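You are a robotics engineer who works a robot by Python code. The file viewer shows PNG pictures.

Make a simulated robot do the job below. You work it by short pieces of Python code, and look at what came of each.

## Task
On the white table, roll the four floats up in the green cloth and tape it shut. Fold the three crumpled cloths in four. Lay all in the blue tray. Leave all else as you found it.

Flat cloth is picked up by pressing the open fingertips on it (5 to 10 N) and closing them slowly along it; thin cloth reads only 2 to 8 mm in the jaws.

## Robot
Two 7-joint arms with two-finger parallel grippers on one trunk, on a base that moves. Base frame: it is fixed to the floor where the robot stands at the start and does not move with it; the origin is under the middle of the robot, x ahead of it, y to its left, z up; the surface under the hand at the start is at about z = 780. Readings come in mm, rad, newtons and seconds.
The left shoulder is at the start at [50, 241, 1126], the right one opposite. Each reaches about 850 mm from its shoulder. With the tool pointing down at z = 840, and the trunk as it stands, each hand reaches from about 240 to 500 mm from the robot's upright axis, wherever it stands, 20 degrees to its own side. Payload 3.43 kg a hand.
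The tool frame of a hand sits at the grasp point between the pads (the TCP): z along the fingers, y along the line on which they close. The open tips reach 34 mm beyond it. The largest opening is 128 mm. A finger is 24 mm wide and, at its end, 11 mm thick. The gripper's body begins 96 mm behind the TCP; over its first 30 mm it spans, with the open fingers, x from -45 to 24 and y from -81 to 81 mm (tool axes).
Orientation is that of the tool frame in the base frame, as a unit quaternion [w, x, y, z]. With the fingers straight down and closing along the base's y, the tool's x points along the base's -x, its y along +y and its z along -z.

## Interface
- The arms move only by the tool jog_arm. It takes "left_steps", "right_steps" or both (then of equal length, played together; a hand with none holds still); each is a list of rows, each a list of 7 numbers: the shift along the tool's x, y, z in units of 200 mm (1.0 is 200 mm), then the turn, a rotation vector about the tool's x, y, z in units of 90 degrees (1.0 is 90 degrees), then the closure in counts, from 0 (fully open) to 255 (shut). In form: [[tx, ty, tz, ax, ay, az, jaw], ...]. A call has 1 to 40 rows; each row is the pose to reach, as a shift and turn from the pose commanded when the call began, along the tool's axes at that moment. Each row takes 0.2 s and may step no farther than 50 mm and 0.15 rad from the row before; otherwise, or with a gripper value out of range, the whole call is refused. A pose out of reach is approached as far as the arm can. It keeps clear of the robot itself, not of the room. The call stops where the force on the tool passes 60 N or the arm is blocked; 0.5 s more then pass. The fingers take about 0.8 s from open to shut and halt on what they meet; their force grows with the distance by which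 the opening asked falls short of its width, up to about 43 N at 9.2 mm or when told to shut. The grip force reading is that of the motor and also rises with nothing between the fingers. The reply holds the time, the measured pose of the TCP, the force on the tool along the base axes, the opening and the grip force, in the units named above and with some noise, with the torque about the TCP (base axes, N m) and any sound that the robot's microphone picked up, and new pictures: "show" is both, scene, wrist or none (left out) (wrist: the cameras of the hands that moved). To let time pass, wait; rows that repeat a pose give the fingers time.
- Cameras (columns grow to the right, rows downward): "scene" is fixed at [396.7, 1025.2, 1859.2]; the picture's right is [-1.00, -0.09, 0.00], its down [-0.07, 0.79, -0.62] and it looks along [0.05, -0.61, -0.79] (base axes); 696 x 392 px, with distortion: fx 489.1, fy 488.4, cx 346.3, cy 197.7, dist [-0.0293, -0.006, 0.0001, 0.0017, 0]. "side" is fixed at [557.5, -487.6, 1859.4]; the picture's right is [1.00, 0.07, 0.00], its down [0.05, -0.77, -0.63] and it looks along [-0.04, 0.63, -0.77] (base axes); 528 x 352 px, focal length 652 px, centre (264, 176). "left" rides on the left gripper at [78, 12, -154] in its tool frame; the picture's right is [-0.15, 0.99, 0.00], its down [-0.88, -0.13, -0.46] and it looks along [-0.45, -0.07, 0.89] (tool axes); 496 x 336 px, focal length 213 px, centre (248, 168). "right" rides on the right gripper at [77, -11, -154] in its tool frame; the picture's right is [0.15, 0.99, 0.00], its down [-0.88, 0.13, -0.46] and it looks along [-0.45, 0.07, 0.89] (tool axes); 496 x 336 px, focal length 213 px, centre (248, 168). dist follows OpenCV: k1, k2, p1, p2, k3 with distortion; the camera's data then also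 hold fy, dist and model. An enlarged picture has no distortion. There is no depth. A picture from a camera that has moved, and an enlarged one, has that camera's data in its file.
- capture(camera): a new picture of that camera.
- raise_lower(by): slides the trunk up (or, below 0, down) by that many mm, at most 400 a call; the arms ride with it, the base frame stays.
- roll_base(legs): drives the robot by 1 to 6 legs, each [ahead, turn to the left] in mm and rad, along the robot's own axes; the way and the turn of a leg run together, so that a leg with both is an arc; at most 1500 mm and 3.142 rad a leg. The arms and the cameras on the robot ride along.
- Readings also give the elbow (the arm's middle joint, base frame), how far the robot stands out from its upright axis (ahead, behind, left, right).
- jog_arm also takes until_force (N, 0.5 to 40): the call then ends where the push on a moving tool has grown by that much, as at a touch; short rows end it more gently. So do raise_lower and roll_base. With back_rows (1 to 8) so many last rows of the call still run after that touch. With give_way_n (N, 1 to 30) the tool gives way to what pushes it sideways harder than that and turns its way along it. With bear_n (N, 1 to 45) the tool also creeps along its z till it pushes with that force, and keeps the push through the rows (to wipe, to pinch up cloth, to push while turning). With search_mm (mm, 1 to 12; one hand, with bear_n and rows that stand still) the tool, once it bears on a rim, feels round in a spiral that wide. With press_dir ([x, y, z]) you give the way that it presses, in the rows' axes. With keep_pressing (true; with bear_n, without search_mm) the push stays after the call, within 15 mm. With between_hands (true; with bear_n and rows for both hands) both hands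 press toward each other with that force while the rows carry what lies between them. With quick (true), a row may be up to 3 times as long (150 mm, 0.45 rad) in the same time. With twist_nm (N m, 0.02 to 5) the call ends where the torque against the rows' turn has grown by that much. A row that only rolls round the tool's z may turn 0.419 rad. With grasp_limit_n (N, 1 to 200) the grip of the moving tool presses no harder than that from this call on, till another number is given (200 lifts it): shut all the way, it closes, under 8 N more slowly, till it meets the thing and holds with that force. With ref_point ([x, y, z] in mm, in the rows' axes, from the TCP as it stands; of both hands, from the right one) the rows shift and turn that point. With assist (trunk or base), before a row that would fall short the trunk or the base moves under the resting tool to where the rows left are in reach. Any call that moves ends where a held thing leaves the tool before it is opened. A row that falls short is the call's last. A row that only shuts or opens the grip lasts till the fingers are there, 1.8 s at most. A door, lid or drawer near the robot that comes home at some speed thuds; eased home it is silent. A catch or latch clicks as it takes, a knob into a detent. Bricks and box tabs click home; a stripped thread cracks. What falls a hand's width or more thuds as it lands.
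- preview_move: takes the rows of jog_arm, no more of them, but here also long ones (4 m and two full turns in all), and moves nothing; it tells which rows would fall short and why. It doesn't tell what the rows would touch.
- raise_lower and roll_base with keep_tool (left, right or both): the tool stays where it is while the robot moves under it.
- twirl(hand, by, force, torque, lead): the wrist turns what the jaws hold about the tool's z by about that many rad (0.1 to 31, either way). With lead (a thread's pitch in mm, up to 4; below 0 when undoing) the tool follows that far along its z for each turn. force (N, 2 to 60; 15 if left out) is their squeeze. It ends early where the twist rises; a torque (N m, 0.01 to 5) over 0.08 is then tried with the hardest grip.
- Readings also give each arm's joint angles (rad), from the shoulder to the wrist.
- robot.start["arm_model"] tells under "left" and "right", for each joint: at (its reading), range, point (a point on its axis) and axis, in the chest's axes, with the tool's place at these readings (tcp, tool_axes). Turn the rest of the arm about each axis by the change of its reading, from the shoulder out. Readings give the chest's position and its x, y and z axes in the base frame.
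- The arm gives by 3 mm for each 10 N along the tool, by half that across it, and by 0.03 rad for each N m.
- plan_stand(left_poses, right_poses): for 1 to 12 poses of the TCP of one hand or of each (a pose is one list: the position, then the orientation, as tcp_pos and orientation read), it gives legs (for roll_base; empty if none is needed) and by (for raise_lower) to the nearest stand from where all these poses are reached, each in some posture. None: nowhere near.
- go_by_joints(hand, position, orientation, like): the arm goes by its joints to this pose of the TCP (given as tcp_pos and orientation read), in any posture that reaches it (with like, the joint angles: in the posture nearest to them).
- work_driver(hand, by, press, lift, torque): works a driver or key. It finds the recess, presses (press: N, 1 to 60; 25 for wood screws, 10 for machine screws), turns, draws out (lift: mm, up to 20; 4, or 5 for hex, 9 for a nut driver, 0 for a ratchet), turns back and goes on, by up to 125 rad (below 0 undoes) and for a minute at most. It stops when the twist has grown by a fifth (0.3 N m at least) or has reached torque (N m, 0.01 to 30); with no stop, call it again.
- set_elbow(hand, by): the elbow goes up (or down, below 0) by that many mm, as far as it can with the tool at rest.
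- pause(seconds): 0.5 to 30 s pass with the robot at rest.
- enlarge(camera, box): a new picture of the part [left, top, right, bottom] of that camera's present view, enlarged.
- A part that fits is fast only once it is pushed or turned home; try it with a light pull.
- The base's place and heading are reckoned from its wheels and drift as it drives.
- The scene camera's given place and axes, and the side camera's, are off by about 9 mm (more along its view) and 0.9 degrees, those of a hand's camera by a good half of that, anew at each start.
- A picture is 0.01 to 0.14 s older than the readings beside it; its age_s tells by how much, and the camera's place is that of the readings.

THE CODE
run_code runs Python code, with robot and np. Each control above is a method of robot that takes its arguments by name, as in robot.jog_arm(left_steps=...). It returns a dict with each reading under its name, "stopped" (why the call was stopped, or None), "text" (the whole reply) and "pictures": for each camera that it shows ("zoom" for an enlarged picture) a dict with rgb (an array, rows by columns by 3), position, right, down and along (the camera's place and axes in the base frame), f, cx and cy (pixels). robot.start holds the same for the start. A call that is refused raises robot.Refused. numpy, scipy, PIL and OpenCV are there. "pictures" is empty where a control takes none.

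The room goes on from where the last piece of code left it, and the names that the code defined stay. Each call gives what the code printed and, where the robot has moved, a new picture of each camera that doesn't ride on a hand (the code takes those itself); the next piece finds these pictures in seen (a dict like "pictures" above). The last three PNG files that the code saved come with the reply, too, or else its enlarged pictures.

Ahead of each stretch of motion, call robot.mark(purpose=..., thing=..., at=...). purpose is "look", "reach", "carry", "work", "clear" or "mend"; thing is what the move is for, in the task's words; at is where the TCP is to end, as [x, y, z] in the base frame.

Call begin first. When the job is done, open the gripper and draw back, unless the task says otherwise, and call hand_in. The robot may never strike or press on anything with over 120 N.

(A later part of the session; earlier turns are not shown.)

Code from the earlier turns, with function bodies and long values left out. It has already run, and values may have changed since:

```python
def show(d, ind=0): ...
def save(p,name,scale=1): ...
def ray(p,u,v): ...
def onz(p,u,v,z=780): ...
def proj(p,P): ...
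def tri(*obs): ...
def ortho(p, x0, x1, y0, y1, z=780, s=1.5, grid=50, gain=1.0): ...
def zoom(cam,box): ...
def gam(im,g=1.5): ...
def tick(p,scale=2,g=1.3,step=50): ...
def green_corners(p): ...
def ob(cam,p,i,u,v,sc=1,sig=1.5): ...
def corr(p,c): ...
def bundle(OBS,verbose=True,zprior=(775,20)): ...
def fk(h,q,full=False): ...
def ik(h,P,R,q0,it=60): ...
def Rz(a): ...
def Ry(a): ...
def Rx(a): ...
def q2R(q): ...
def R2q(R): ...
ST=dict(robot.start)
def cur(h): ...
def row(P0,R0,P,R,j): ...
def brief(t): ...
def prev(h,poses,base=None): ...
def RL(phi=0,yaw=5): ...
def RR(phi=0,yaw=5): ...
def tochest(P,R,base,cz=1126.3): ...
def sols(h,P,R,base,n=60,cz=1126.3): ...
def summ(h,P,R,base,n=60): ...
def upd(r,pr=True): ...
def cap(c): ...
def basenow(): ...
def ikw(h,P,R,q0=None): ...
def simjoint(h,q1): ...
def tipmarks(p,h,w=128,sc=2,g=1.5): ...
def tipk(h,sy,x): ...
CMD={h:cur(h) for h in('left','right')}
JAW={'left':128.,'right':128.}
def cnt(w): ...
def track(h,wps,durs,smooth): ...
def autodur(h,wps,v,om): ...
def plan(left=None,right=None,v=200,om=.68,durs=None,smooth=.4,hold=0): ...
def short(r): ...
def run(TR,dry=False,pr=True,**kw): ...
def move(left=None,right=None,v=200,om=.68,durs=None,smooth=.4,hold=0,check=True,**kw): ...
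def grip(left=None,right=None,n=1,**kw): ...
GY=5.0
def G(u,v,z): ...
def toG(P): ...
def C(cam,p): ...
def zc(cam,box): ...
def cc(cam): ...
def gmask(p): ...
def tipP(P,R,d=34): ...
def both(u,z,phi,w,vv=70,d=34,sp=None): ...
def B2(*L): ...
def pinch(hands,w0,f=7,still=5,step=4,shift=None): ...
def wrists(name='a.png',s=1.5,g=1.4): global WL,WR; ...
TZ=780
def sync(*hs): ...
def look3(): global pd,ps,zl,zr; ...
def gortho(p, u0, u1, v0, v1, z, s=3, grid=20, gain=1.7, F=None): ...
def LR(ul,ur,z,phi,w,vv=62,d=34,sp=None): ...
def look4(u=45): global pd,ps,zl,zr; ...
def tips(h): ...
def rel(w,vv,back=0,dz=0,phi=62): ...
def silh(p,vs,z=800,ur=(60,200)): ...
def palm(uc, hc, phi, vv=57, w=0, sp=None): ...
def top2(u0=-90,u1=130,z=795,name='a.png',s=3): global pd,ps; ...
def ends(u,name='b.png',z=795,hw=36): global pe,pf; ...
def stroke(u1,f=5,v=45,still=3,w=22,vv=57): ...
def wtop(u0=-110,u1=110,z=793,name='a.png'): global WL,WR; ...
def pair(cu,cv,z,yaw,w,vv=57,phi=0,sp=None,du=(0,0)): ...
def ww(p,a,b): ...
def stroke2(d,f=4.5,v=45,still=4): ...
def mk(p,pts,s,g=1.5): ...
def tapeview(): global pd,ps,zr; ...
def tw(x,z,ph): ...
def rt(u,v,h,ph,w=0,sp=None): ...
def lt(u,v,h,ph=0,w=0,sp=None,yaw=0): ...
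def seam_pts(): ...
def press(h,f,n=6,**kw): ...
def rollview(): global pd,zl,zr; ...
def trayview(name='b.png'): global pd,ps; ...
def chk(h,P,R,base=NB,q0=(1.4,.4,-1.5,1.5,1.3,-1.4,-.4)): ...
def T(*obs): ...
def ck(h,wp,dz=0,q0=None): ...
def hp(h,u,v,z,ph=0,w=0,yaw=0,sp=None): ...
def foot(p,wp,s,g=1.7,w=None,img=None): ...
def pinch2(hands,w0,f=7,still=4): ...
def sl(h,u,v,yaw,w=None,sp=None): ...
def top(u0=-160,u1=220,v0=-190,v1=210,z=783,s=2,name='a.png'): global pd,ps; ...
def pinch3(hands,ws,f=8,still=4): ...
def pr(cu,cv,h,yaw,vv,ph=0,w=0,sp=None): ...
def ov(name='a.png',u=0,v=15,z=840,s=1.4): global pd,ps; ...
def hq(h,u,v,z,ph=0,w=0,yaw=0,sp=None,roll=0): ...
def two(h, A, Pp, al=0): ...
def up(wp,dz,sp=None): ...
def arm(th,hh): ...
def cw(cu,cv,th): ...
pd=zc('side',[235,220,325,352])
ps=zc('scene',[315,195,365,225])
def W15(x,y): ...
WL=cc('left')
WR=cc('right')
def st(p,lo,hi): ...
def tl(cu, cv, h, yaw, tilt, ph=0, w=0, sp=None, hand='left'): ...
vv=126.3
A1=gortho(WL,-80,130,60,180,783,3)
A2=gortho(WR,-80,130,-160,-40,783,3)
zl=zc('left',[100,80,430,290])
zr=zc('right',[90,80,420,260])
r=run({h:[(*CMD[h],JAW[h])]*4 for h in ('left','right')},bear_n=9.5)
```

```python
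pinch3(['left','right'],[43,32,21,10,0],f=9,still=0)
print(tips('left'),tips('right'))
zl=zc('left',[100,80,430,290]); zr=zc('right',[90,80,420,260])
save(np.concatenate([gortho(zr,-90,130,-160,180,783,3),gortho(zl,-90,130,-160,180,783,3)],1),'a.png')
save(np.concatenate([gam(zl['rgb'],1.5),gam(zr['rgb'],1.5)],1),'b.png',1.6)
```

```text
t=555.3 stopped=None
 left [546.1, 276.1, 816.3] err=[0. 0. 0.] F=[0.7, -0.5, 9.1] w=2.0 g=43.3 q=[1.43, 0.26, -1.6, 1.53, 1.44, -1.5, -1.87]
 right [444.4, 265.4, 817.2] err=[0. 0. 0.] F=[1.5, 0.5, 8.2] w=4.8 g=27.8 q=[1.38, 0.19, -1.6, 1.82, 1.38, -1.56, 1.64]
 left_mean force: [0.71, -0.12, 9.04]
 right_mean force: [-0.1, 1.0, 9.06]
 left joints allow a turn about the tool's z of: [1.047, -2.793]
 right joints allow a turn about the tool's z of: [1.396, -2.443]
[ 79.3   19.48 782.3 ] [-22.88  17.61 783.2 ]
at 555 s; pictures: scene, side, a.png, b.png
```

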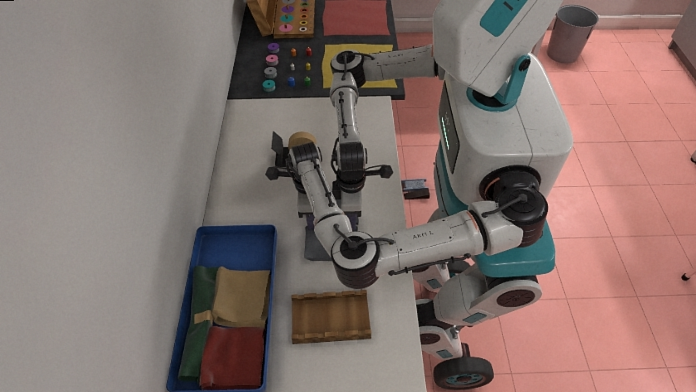

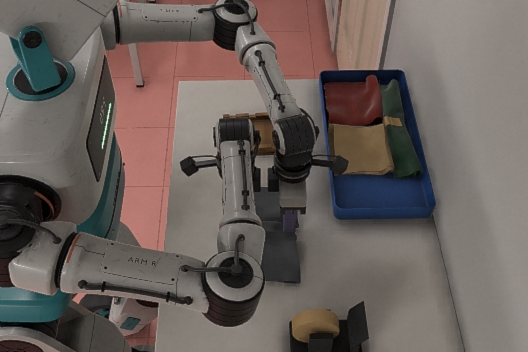

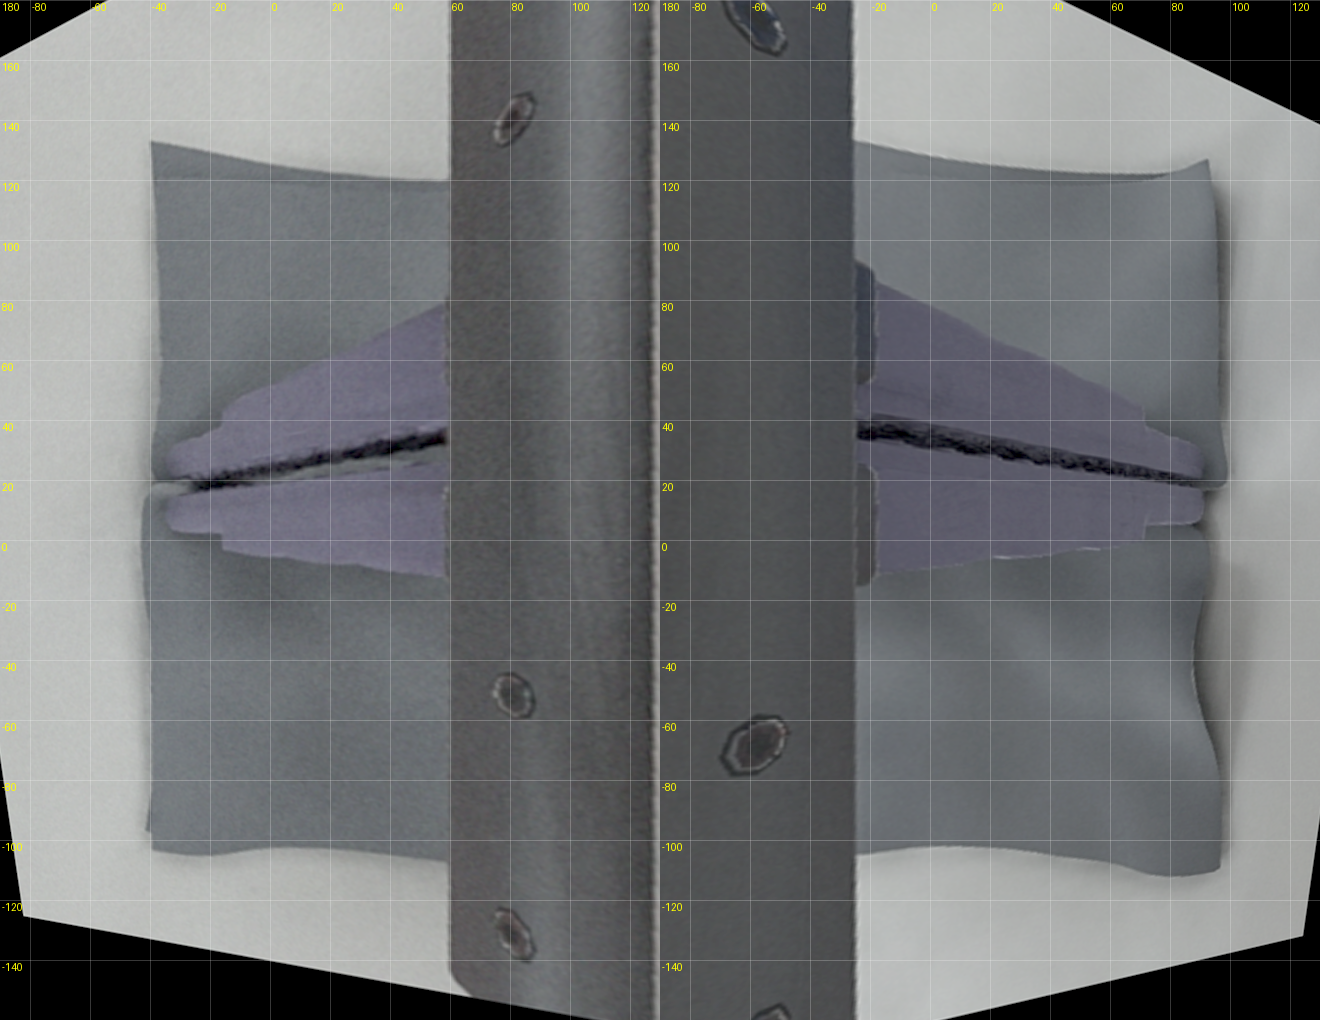

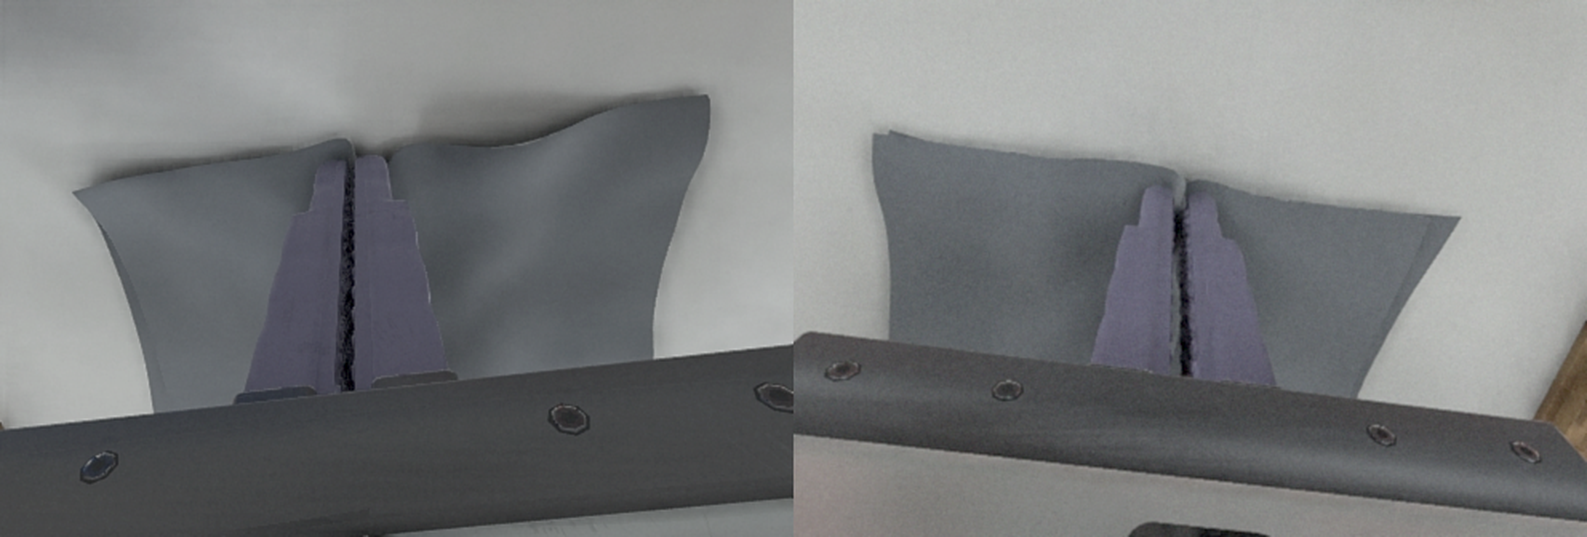

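```python
trayview('c.png')
robot.mark(purpose="carry",thing="grey cloth",at=[float(x) for x in G(104,106,TZ+206)])
move(**B2(pr(28,19,50,-90,51.8),pr(36,26,140,-80,52),pr(70,62,178,-45,52),pr(104,106,172,-6,52,2)))
sync()
print(tips('left'),tips('right'))
ov('a.png',130,106,880)
zl=zc('left',[150,70,350,260]); zr=zc('right',[150,70,350,260])
save(np.concatenate([gam(zl['rgb'],1.6),gam(zr['rgb'],1.7)],1),'b.png',1.6)
```

```text
t=558.8 stopped=None
 left [563.3, 415.8, 983.1] err=[ 0.5 -0.6 -2.9] F=[0.1, -1.5, 1.1] w=2.0 g=42.8 q=[1.7, 0.6, -1.43, 1.62, 1.66, -1.76, -0.65]
 right [561.2, 312.5, 982.5] err=[ 0.2  0.1 -3.5] F=[-0.9, 1.0, 1.2] w=4.8 g=27.5 q=[1.69, -0.01, -1.39, 1.23, 1.59, -1.77, -0.2]
 left joints allow a turn about the tool's z of: [2.269, -2.793]
 right joints allow a turn about the tool's z of: [2.793, -2.443]
[109.8  157.25 949.12] [ 98.79  54.42 948.52]
at 560 s; pictures: scene, side, c.png, a.png, b.png
```

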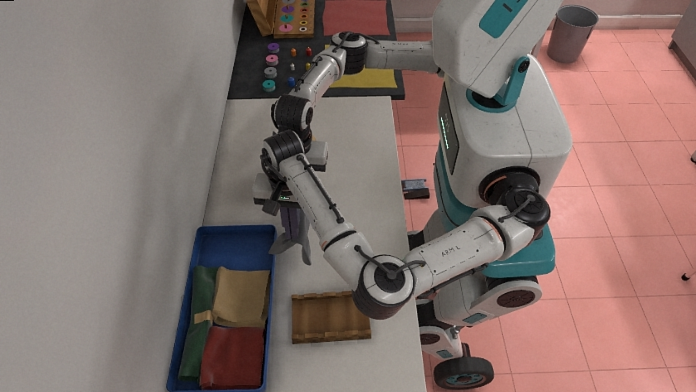

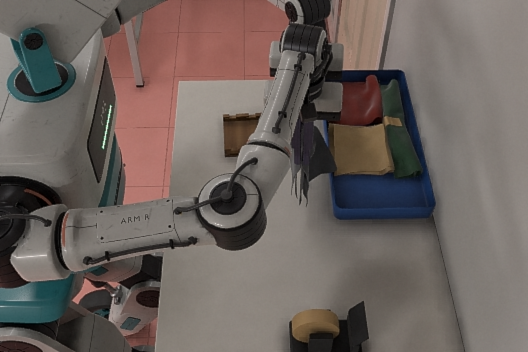

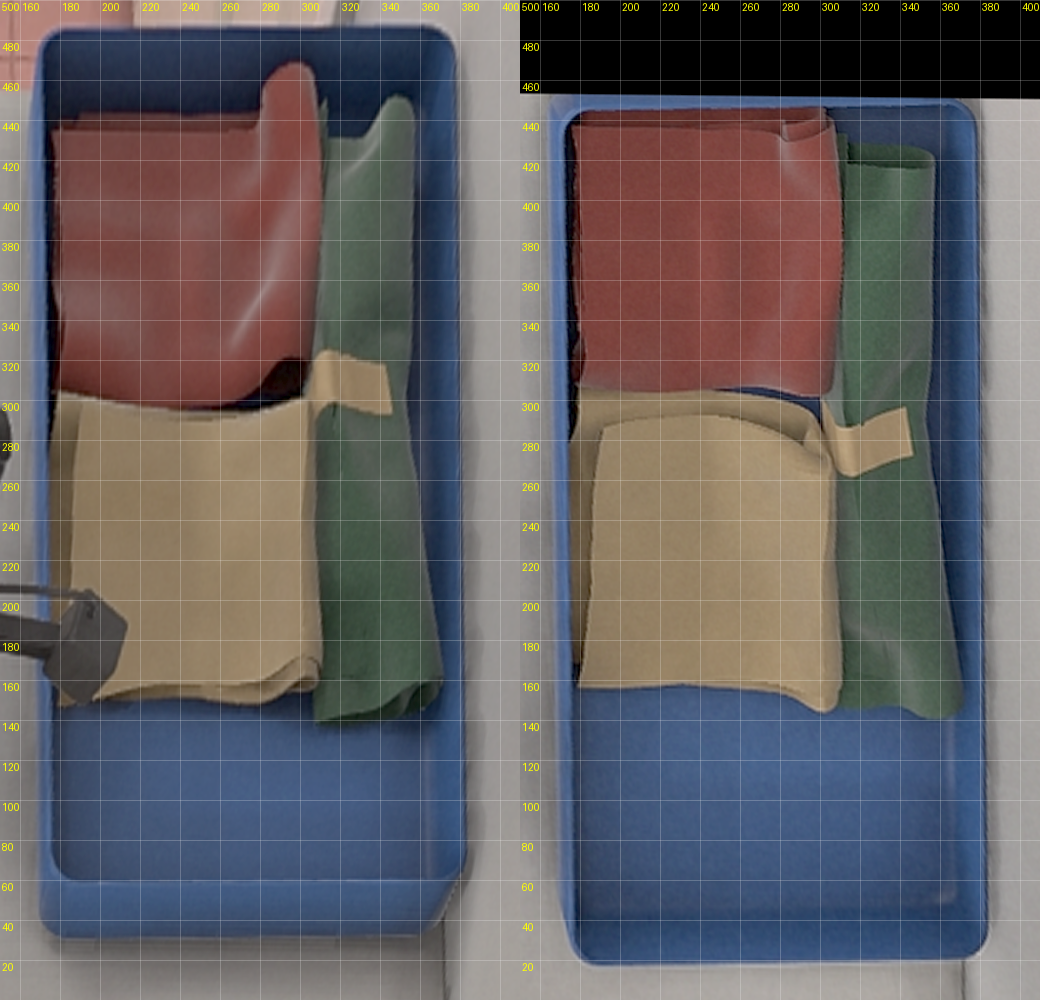

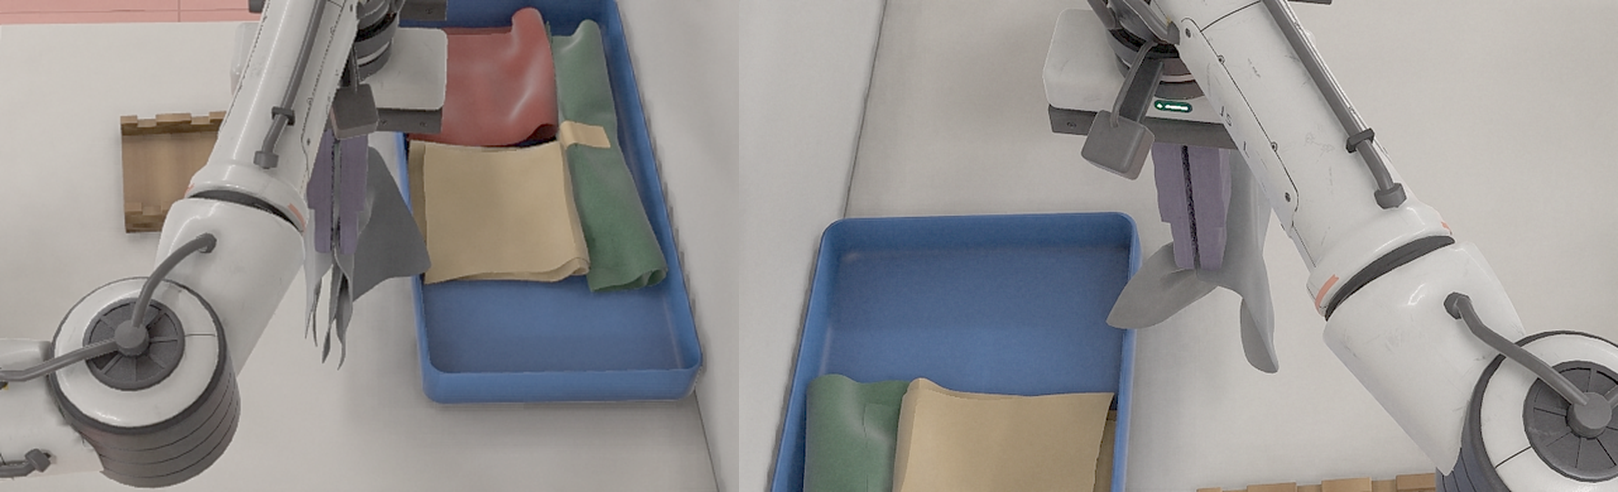

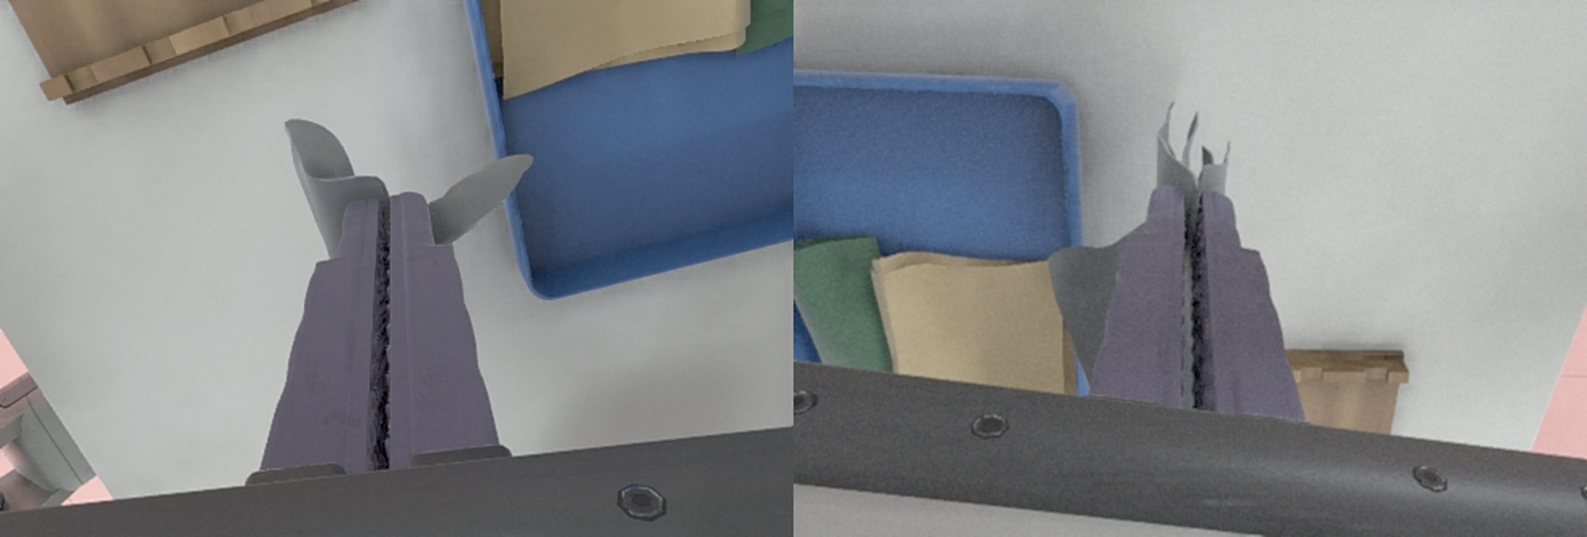

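```python
print(pd['rgb'].shape,ps['rgb'].shape,zl['rgb'].shape,zr['rgb'].shape)
s1=1.4; s2=1.4*pd['rgb'].shape[0]/ps['rgb'].shape[0]; W1=int(pd['rgb'].shape[1]*1.4); Wl=zl['rgb'].shape[1]*1.6
def TT(*o): return T(*[(p,2*x/s,2*y/s) for p,x,y,s in o])
print('front fold corner',TT((pd,430,268,s1),(ps,1108-W1,321,s2),(zl,532,157,1.6)))
print('back fold corner',TT((ps,1275-W1,371,s2),(zl,288,121,1.6)))
print('free corner front',TT((pd,340,366,s1),(zr,1172-Wl,103,1.6)))
print('free corner 2',TT((pd,324,362,s1),(zr,1196-Wl,113,1.6)))
print('free corner 4',TT((pd,307,342,s1),(zr,1229-Wl,142,1.6)))
```

```text
(352, 528, 3) (390, 696, 3) (336, 496, 3) (336, 496, 3)
front fold corner (array([180. , 129.4,  50.9]), [1.7, 0.8, 1.8])
back fold corner (array([ 73. , 185.1,  84.3]), [0.3, 0.3])
free corner front (array([109. ,  35.5,  52. ]), [3.6, 3.6])
free corner 2 (array([97.1, 40.5, 50.1]), [3.0, 3.0])
free corner 4 (array([82.1, 52.1, 59.4]), [0.3, 0.3])
at 560 s; pictures: none, as the robot has not moved
```

```python
robot.mark(purpose="carry",thing="grey cloth",at=[float(x) for x in G(294,115,TZ+54)])
move(**B2(pr(86,110,160,-2,52,1,0,70),pr(82,113,141,0,52,0,0,70),pr(104,115,131,0,52,2,0,80),pr(150,115,131,0,52,7,0,90),pr(190,115,124,0,52,12,0,90)))
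print(tips('left'),tips('right'))
ov('a.png',190,106,850)
zl=zc('left',[110,70,350,260]); zr=zc('right',[150,70,390,260])
save(np.concatenate([gam(zl['rgb'],1.6),gam(zr['rgb'],1.7)],1),'b.png',1.6)
```

```text
t=562.4 stopped=None
 left [636.9, 431.6, 937.0] err=[ 0.5 -0.4 -0.3] F=[-0.7, -0.4, 2.0] w=2.0 g=42.5 q=[1.62, 0.57, -1.49, 1.51, 1.44, -1.56, -0.65]
 right [645.0, 328.2, 936.9] err=[-0.5 -0.2 -0.4] F=[-1.9, 0.4, 0.5] w=4.8 g=27.4 q=[1.63, -0.09, -1.49, 1.0, 1.4, -1.58, -0.48]
 left joints allow a turn about the tool's z of: [2.269, -2.793]
 right joints allow a turn about the tool's z of: [2.793, -2.443]
[190.42 166.67 903.74] [189.19  62.85 903.58]
at 562 s; pictures: scene, side, a.png, b.png
```

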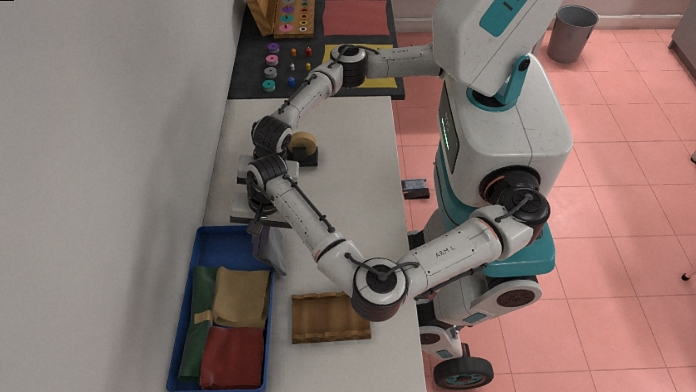

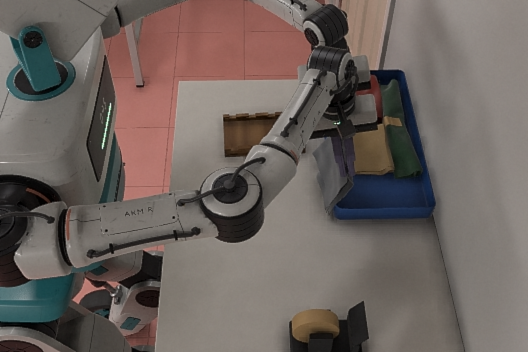

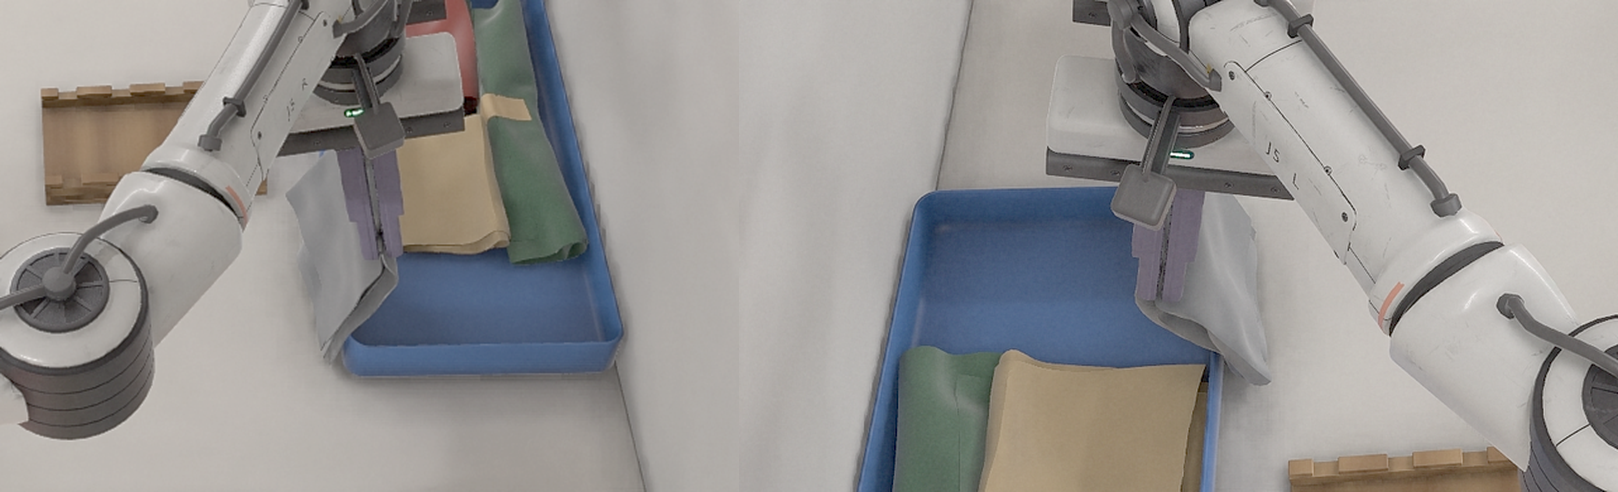

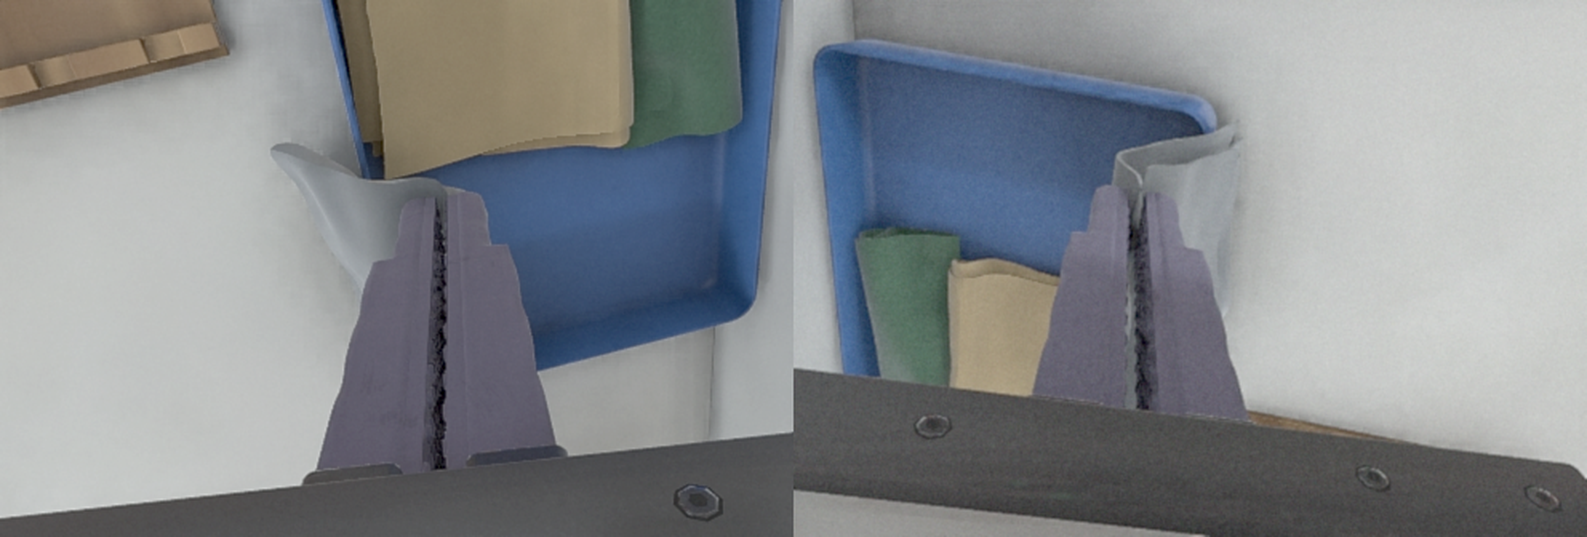

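```python
def pe2(cu,cv,hl,hr,ph,w=0,sp=None,vv=52):
    return (pr(cu,cv,hl,0,vv,ph,w,sp)[0],pr(cu,cv,hr,0,vv,ph,w,sp)[1])
move(**B2(pe2(222,119,107,107,16,0,100),pe2(262,122,78,78,20,0,110),pe2(304,122,45,41,24,0,100),pe2(297,121,29,22,23,0,50)))
print(tips('left'),tips('right'))
ov('a.png',250,120,820)
zl=zc('left',[90,70,350,260]); zr=zc('right',[150,70,410,260])
save(np.concatenate([gam(zl['rgb'],1.6),gam(zr['rgb'],1.7)],1),'b.png',1.6)
save(np.concatenate([gortho(zl,150,340,100,240,792,4),gortho(zr,150,340,10,150,788,4)],1),'c.png')
```

```text
Traceback (most recent call last):
  File "code179", line 3, in <module>
    move(**B2(pe2(222,119,107,107,16,0,100),pe2(262,122,78,78,20,0,110),pe2(304,122,45,41,24,0,100),pe2(297,121,29,22,23,0,50)))
    ~~~~^^^^^^^^^^^^^^^^^^^^^^^^^^^^^^^^^^^^^^^^^^^^^^^^^^^^^^^^^^^^^^^^^^^^^^^^^^^^^^^^^^^^^^^^^^^^^^^^^^^^^^^^^^^^^^^^^^^^^^^^
  File "code18", line 56, in move
    if 'fall short' in t: raise RuntimeError(t)
                          ^^^^^^^^^^^^^^^^^^^^^
RuntimeError: right hand would fall short: row 8, 9, 10, 11 (row 8: the arm would meet the robot's body; short by 9.0 mm and 0.017 rad; no clear posture reaches the last pose from here; it does with the base 100.0 mm ahead and 0.0 to the left; it does with the tool turned by [0.017, -0.262, 0.0] rad about the base axes; with assist the robot looks for a place from which the rows are in reach)
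at 562 s; pictures: scene, side
```

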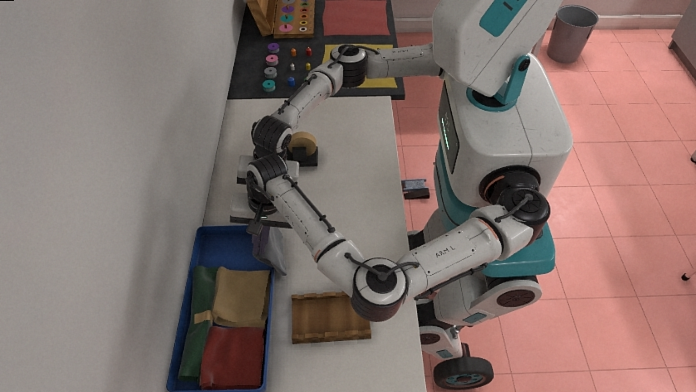

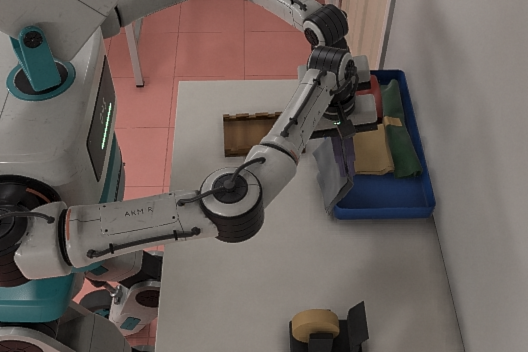

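```python
def pe3(cu,cv,hl,hr,ph,w=0,sp=None,vv=52,tr=0,tll=0):
    return (tl(cu,cv+vv,hl,0,tll,ph,w,sp,'left'),tl(cu,cv-vv,hr,0,tr,ph,w,sp,'right'))
for ph,tr,cv in ((24,0,122),(28,0,122),(32,0,122),(36,0,122),(24,5,122),(28,5,122),(30,3,122),(28,0,116),(24,0,113)):
    L=[pe3(222,cv-3,107,107,ph*.7,0,100,tr=tr*.5),pe3(262,cv,78,78,ph*.87,0,110,tr=tr*.8),pe3(304,cv,45,41,ph,0,100,tr=tr),pe3(297,cv,29,22,ph,0,50,tr=tr),
       pe3(298,cv,33,26,ph,20,30,tr=tr),pe3(310,cv,36,30,ph+4,22,60,tr=tr),pe3(324,cv,42,35,ph+7,22,60,tr=tr),pe3(310,cv,70,70,ph+4,22,110,tr=tr)]
    t=run(plan(**B2(*L),v=200,om=.68,durs=None,smooth=.4,hold=0),dry=True)
    print(ph,tr,cv,t[:170].replace('\n',' '))
```

```text
24 0 122 right hand would fall short: row 8, 9, 10, 11 (row 8: the arm would meet the robot's body; short by 7.0 mm and 0.0 rad; another posture of the arm reaches the last pose; 
28 0 122 every row is in reach
32 0 122 every row is in reach
36 0 122 every row is in reach
24 5 122 every row is in reach
28 5 122 every row is in reach
30 3 122 every row is in reach
28 0 116 every row is in reach
24 0 113 every row is in reach
at 562 s; pictures: scene, side
```

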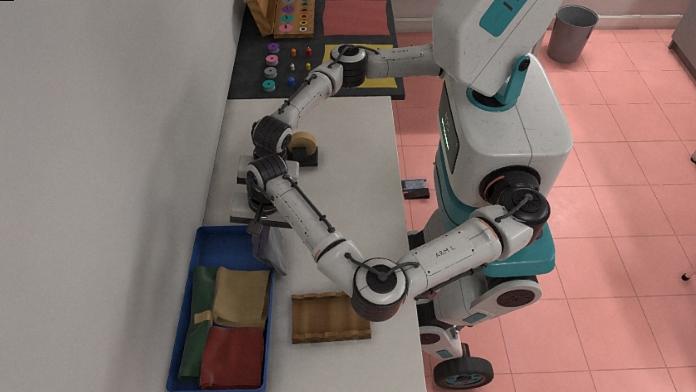

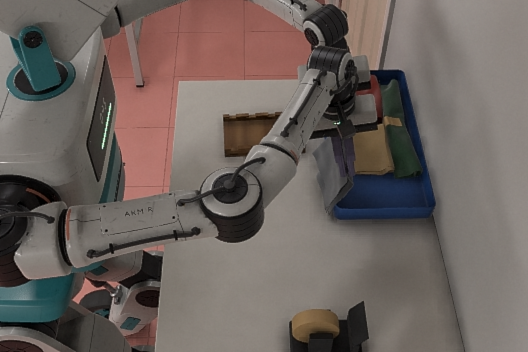

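```python
ph=27; cv=120
move(**B2(pe3(222,cv-2,107,107,18,0,100),pe3(262,cv,78,78,23,0,110),pe3(304,cv,45,41,ph+.5,0,100),pe3(297,cv,29,22,ph,0,50)))
print(tips('left'),tips('right'))
ov('a.png',250,120,820)
zl=zc('left',[90,70,350,260]); zr=zc('right',[150,70,410,260])
save(np.concatenate([gam(zl['rgb'],1.6),gam(zr['rgb'],1.7)],1),'b.png',1.6)
save(np.concatenate([gortho(zl,150,340,100,240,792,4),gortho(zr,150,340,10,150,788,4)],1),'c.png')
```

```text
t=564.9 stopped=None
 left [734.3, 444.9, 840.5] err=[ 0.1 -0.7  1.2] F=[0.4, -1.0, 2.9] w=2.0 g=42.9 q=[1.45, 0.49, -1.59, 1.28, 1.13, -1.14, -0.69]
 right [742.3, 341.4, 837.2] err=[-1.  -0.6  4.9] F=[-3.2, 0.1, 11.7] w=4.5 g=26.8 q=[1.47, -0.24, -1.67, 0.63, 1.18, -1.16, -0.58]
 left joints allow a turn about the tool's z of: [2.269, -2.618]
 right joints allow a turn about the tool's z of: [2.967, -2.443]
[297.09 171.27 810.25] [296.08  67.42 806.97]
at 565 s; pictures: scene, side, a.png, b.png, c.png
```

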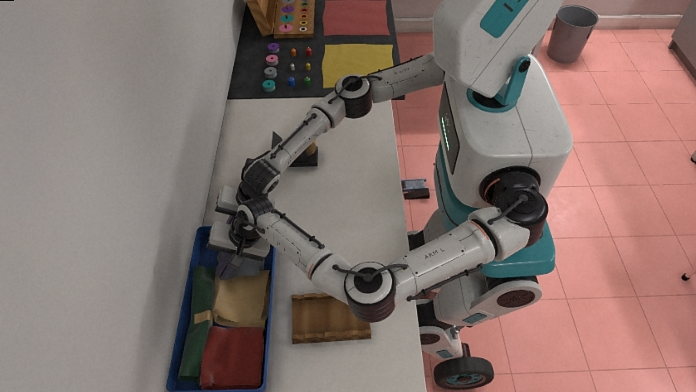

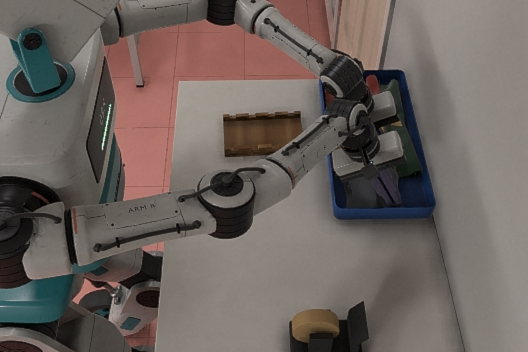

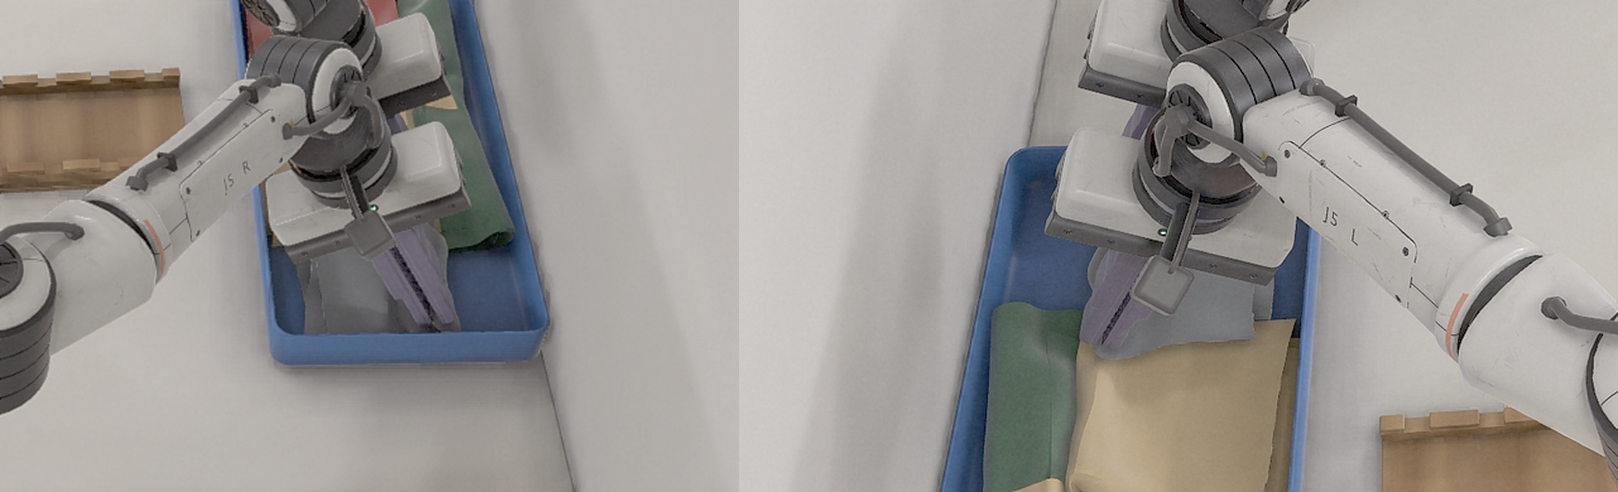

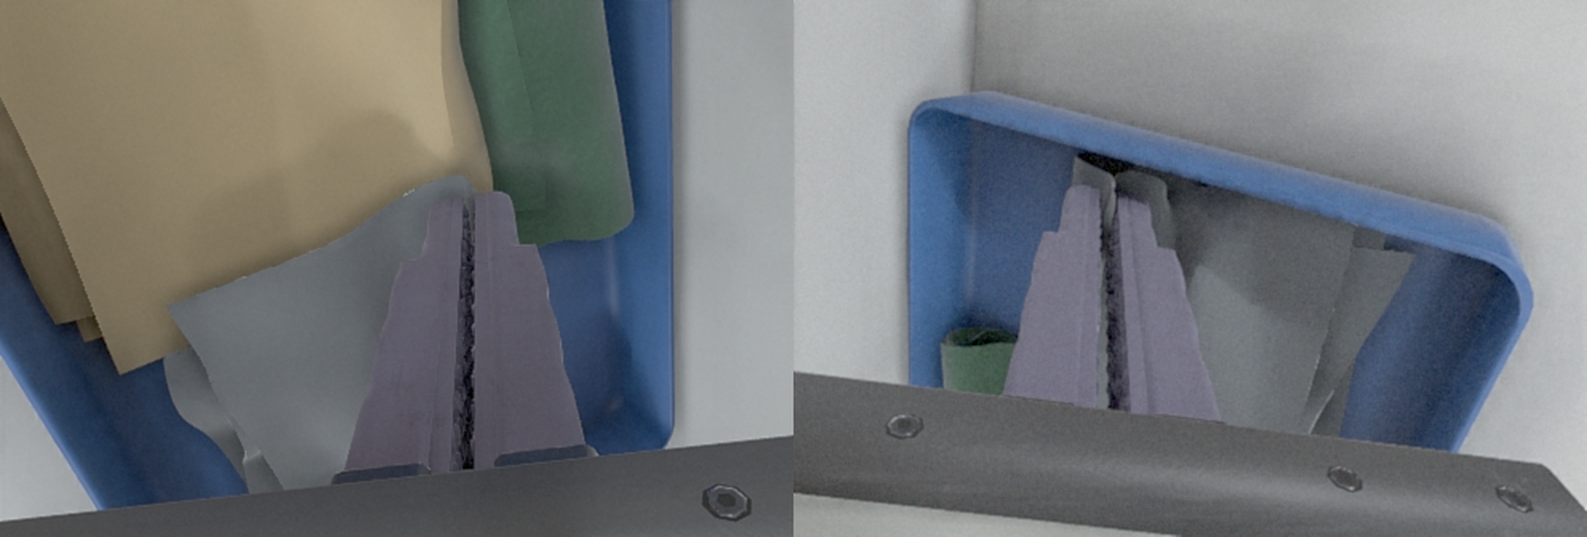

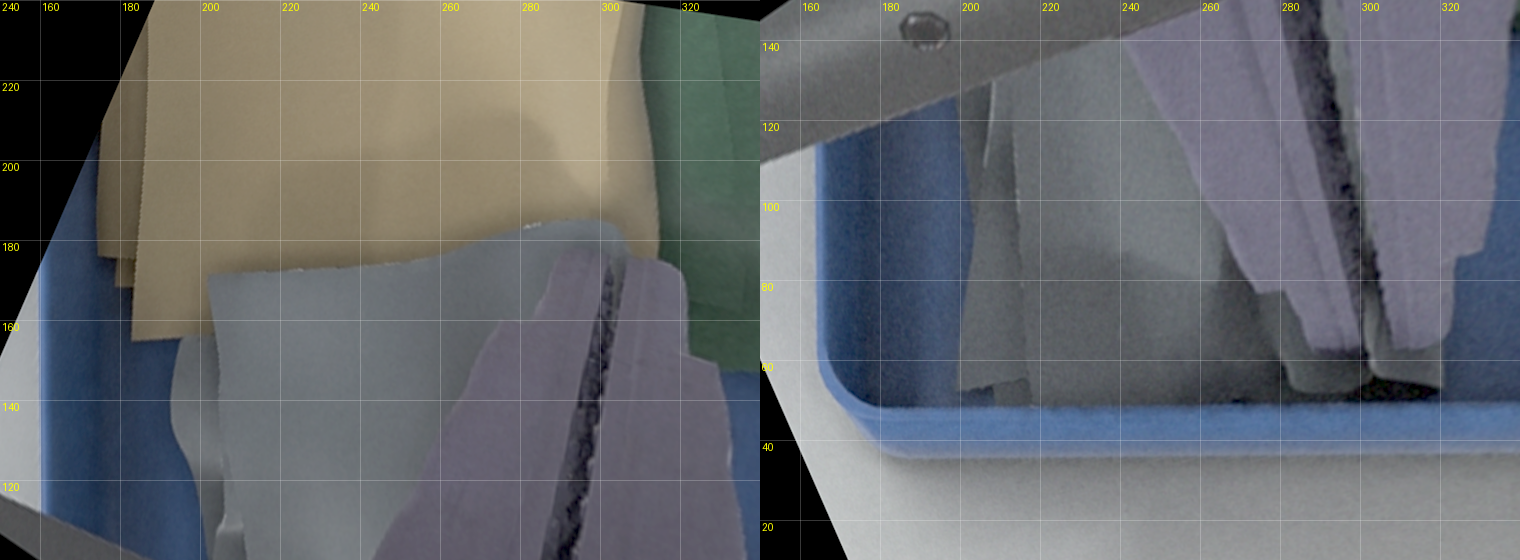

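```python
z=zc('left',[120,130,230,230]); save(gam(z['rgb'],1.6),'a.png',2)
a=zc('side',[0,120,260,300]); b=zc('scene',[330,20,500,130])
save(gam(a['rgb'],1.5),'b.png',2); save(gam(b['rgb'],1.5),'c.png',1.6)
print(ST['right_elbow'],ST['right_wrist_torque'],ST['left_wrist_torque'],ST['chest position'])
```

```text
[452.0, 98.0, 1084.0] [-0.02, 0.06, 0.09] [0.03, 0.06, 0.11] [93.0, 211.7, 1116.3]
at 565 s; pictures: a.png, b.png, c.png
```

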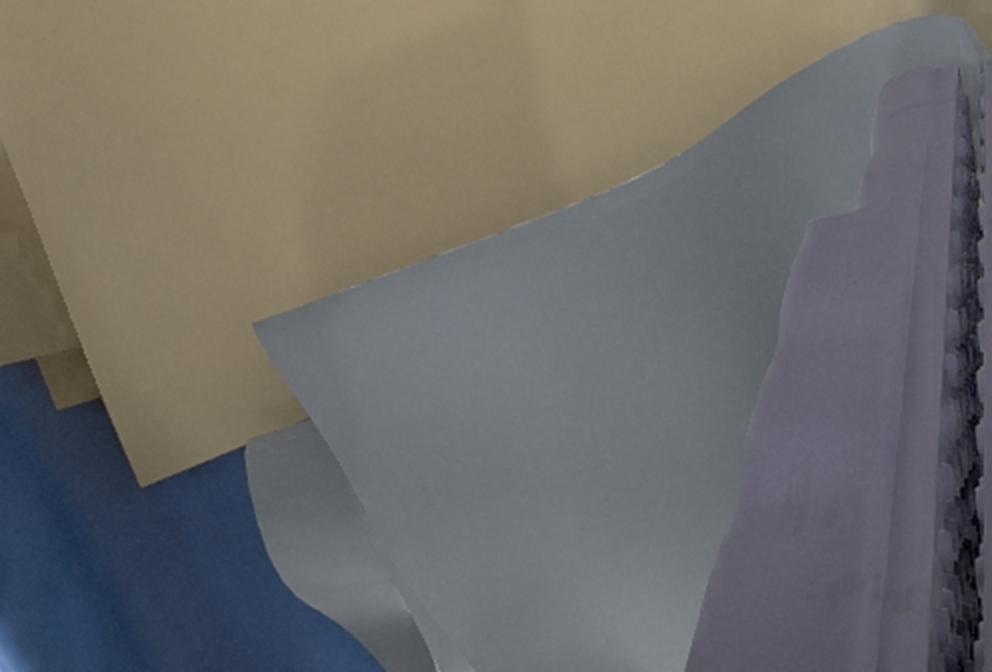

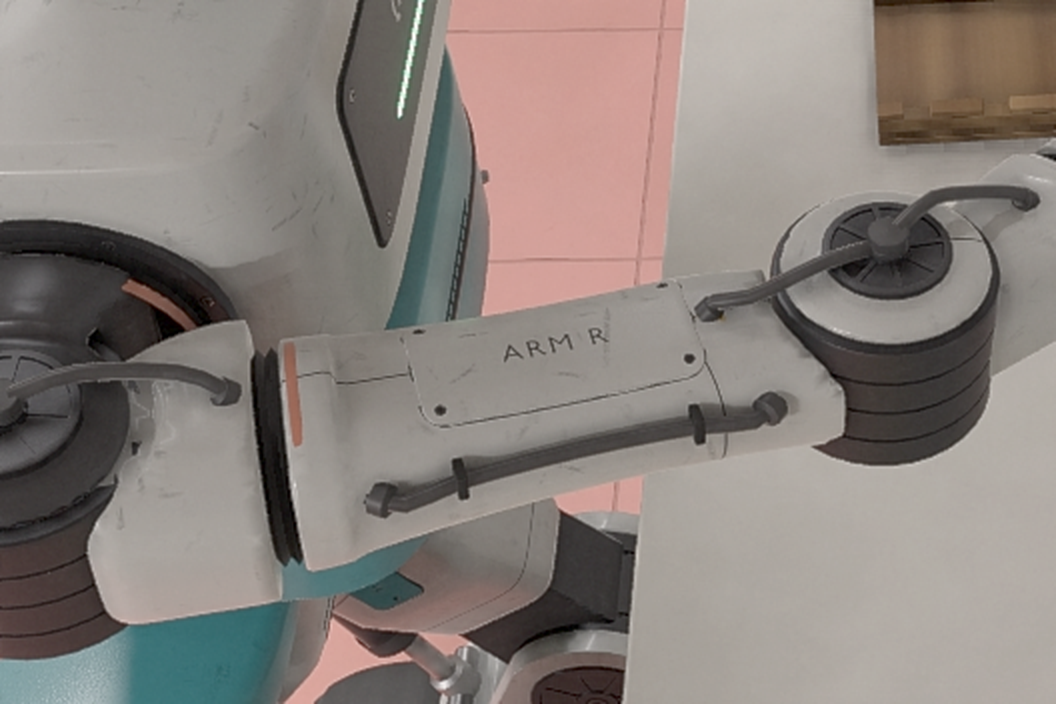

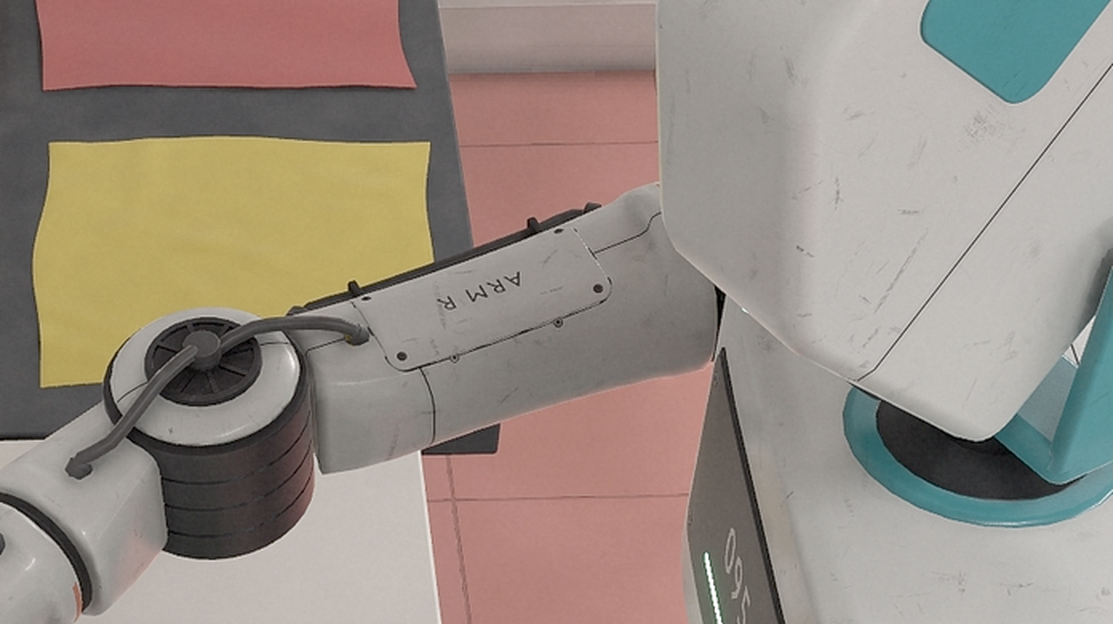

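```python
robot.mark(purpose="clear",thing="grey cloth",at=[float(x) for x in G(200,110,TZ+220)])
move(**B2(pe3(297,cv,33,28,ph,20,30)),smooth=.2,hold=1)
move(**B2(pe3(310,cv,37,25,ph+4,22,60),pe3(328,cv,43,24,ph+7,22,60),pe3(316,cv-1,74,66,ph+4,22,110,vv=54),pe3(255,cv-8,130,130,20,30,160,vv=70)))
print(tips('left'),tips('right'))
ov('a.png',250,120,820)
wrists('b.png')
zl=zc('left',[100,70,400,270]); zr=zc('right',[100,70,400,270])
save(np.concatenate([gortho(zl,150,380,20,240,792,3.4),gortho(zr,150,380,20,240,790,3.4)],1),'c.png')
```

```text
t=565.9 stopped=None
 left [734.4, 446.1, 842.6] err=[ 0.2  0.5 -0.7] F=[0.4, 1.2, 1.1] w=20.0 g=0.0 q=[1.45, 0.5, -1.58, 1.29, 1.13, -1.15, -0.69]
 right [742.7, 341.6, 837.2] err=[-0.6 -0.4 -1.1] F=[-2.2, -0.1, 1.9] w=19.5 g=0.1 q=[1.47, -0.24, -1.66, 0.62, 1.18, -1.17, -0.59]
 left joints allow a turn about the tool's z of: [2.269, -2.793]
 right joints allow a turn about the tool's z of: [2.793, -2.443]
t=568.4 stopped=None
 left [696.1, 452.5, 942.2] err=[0.8 0.3 0.3] F=[-1.2, -0.9, 2.1] w=30.2 g=0.1 q=[1.64, 0.55, -1.51, 1.37, 1.36, -1.43, -0.76]
 right [706.7, 312.6, 941.8] err=[-0.8 -0.2 -0.1] F=[-0.8, 1.7, 0.6] w=30.5 g=0.1 q=[1.66, -0.08, -1.54, 0.9, 1.33, -1.45, -0.57]
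 left joints allow a turn about the tool's z of: [2.269, -3.84]
 right joints allow a turn about the tool's z of: [3.665, -2.443]
[255.78 182.11 910.24] [254.16  42.03 909.85]
at 568 s; pictures: scene, side, a.png, b.png, c.png
```

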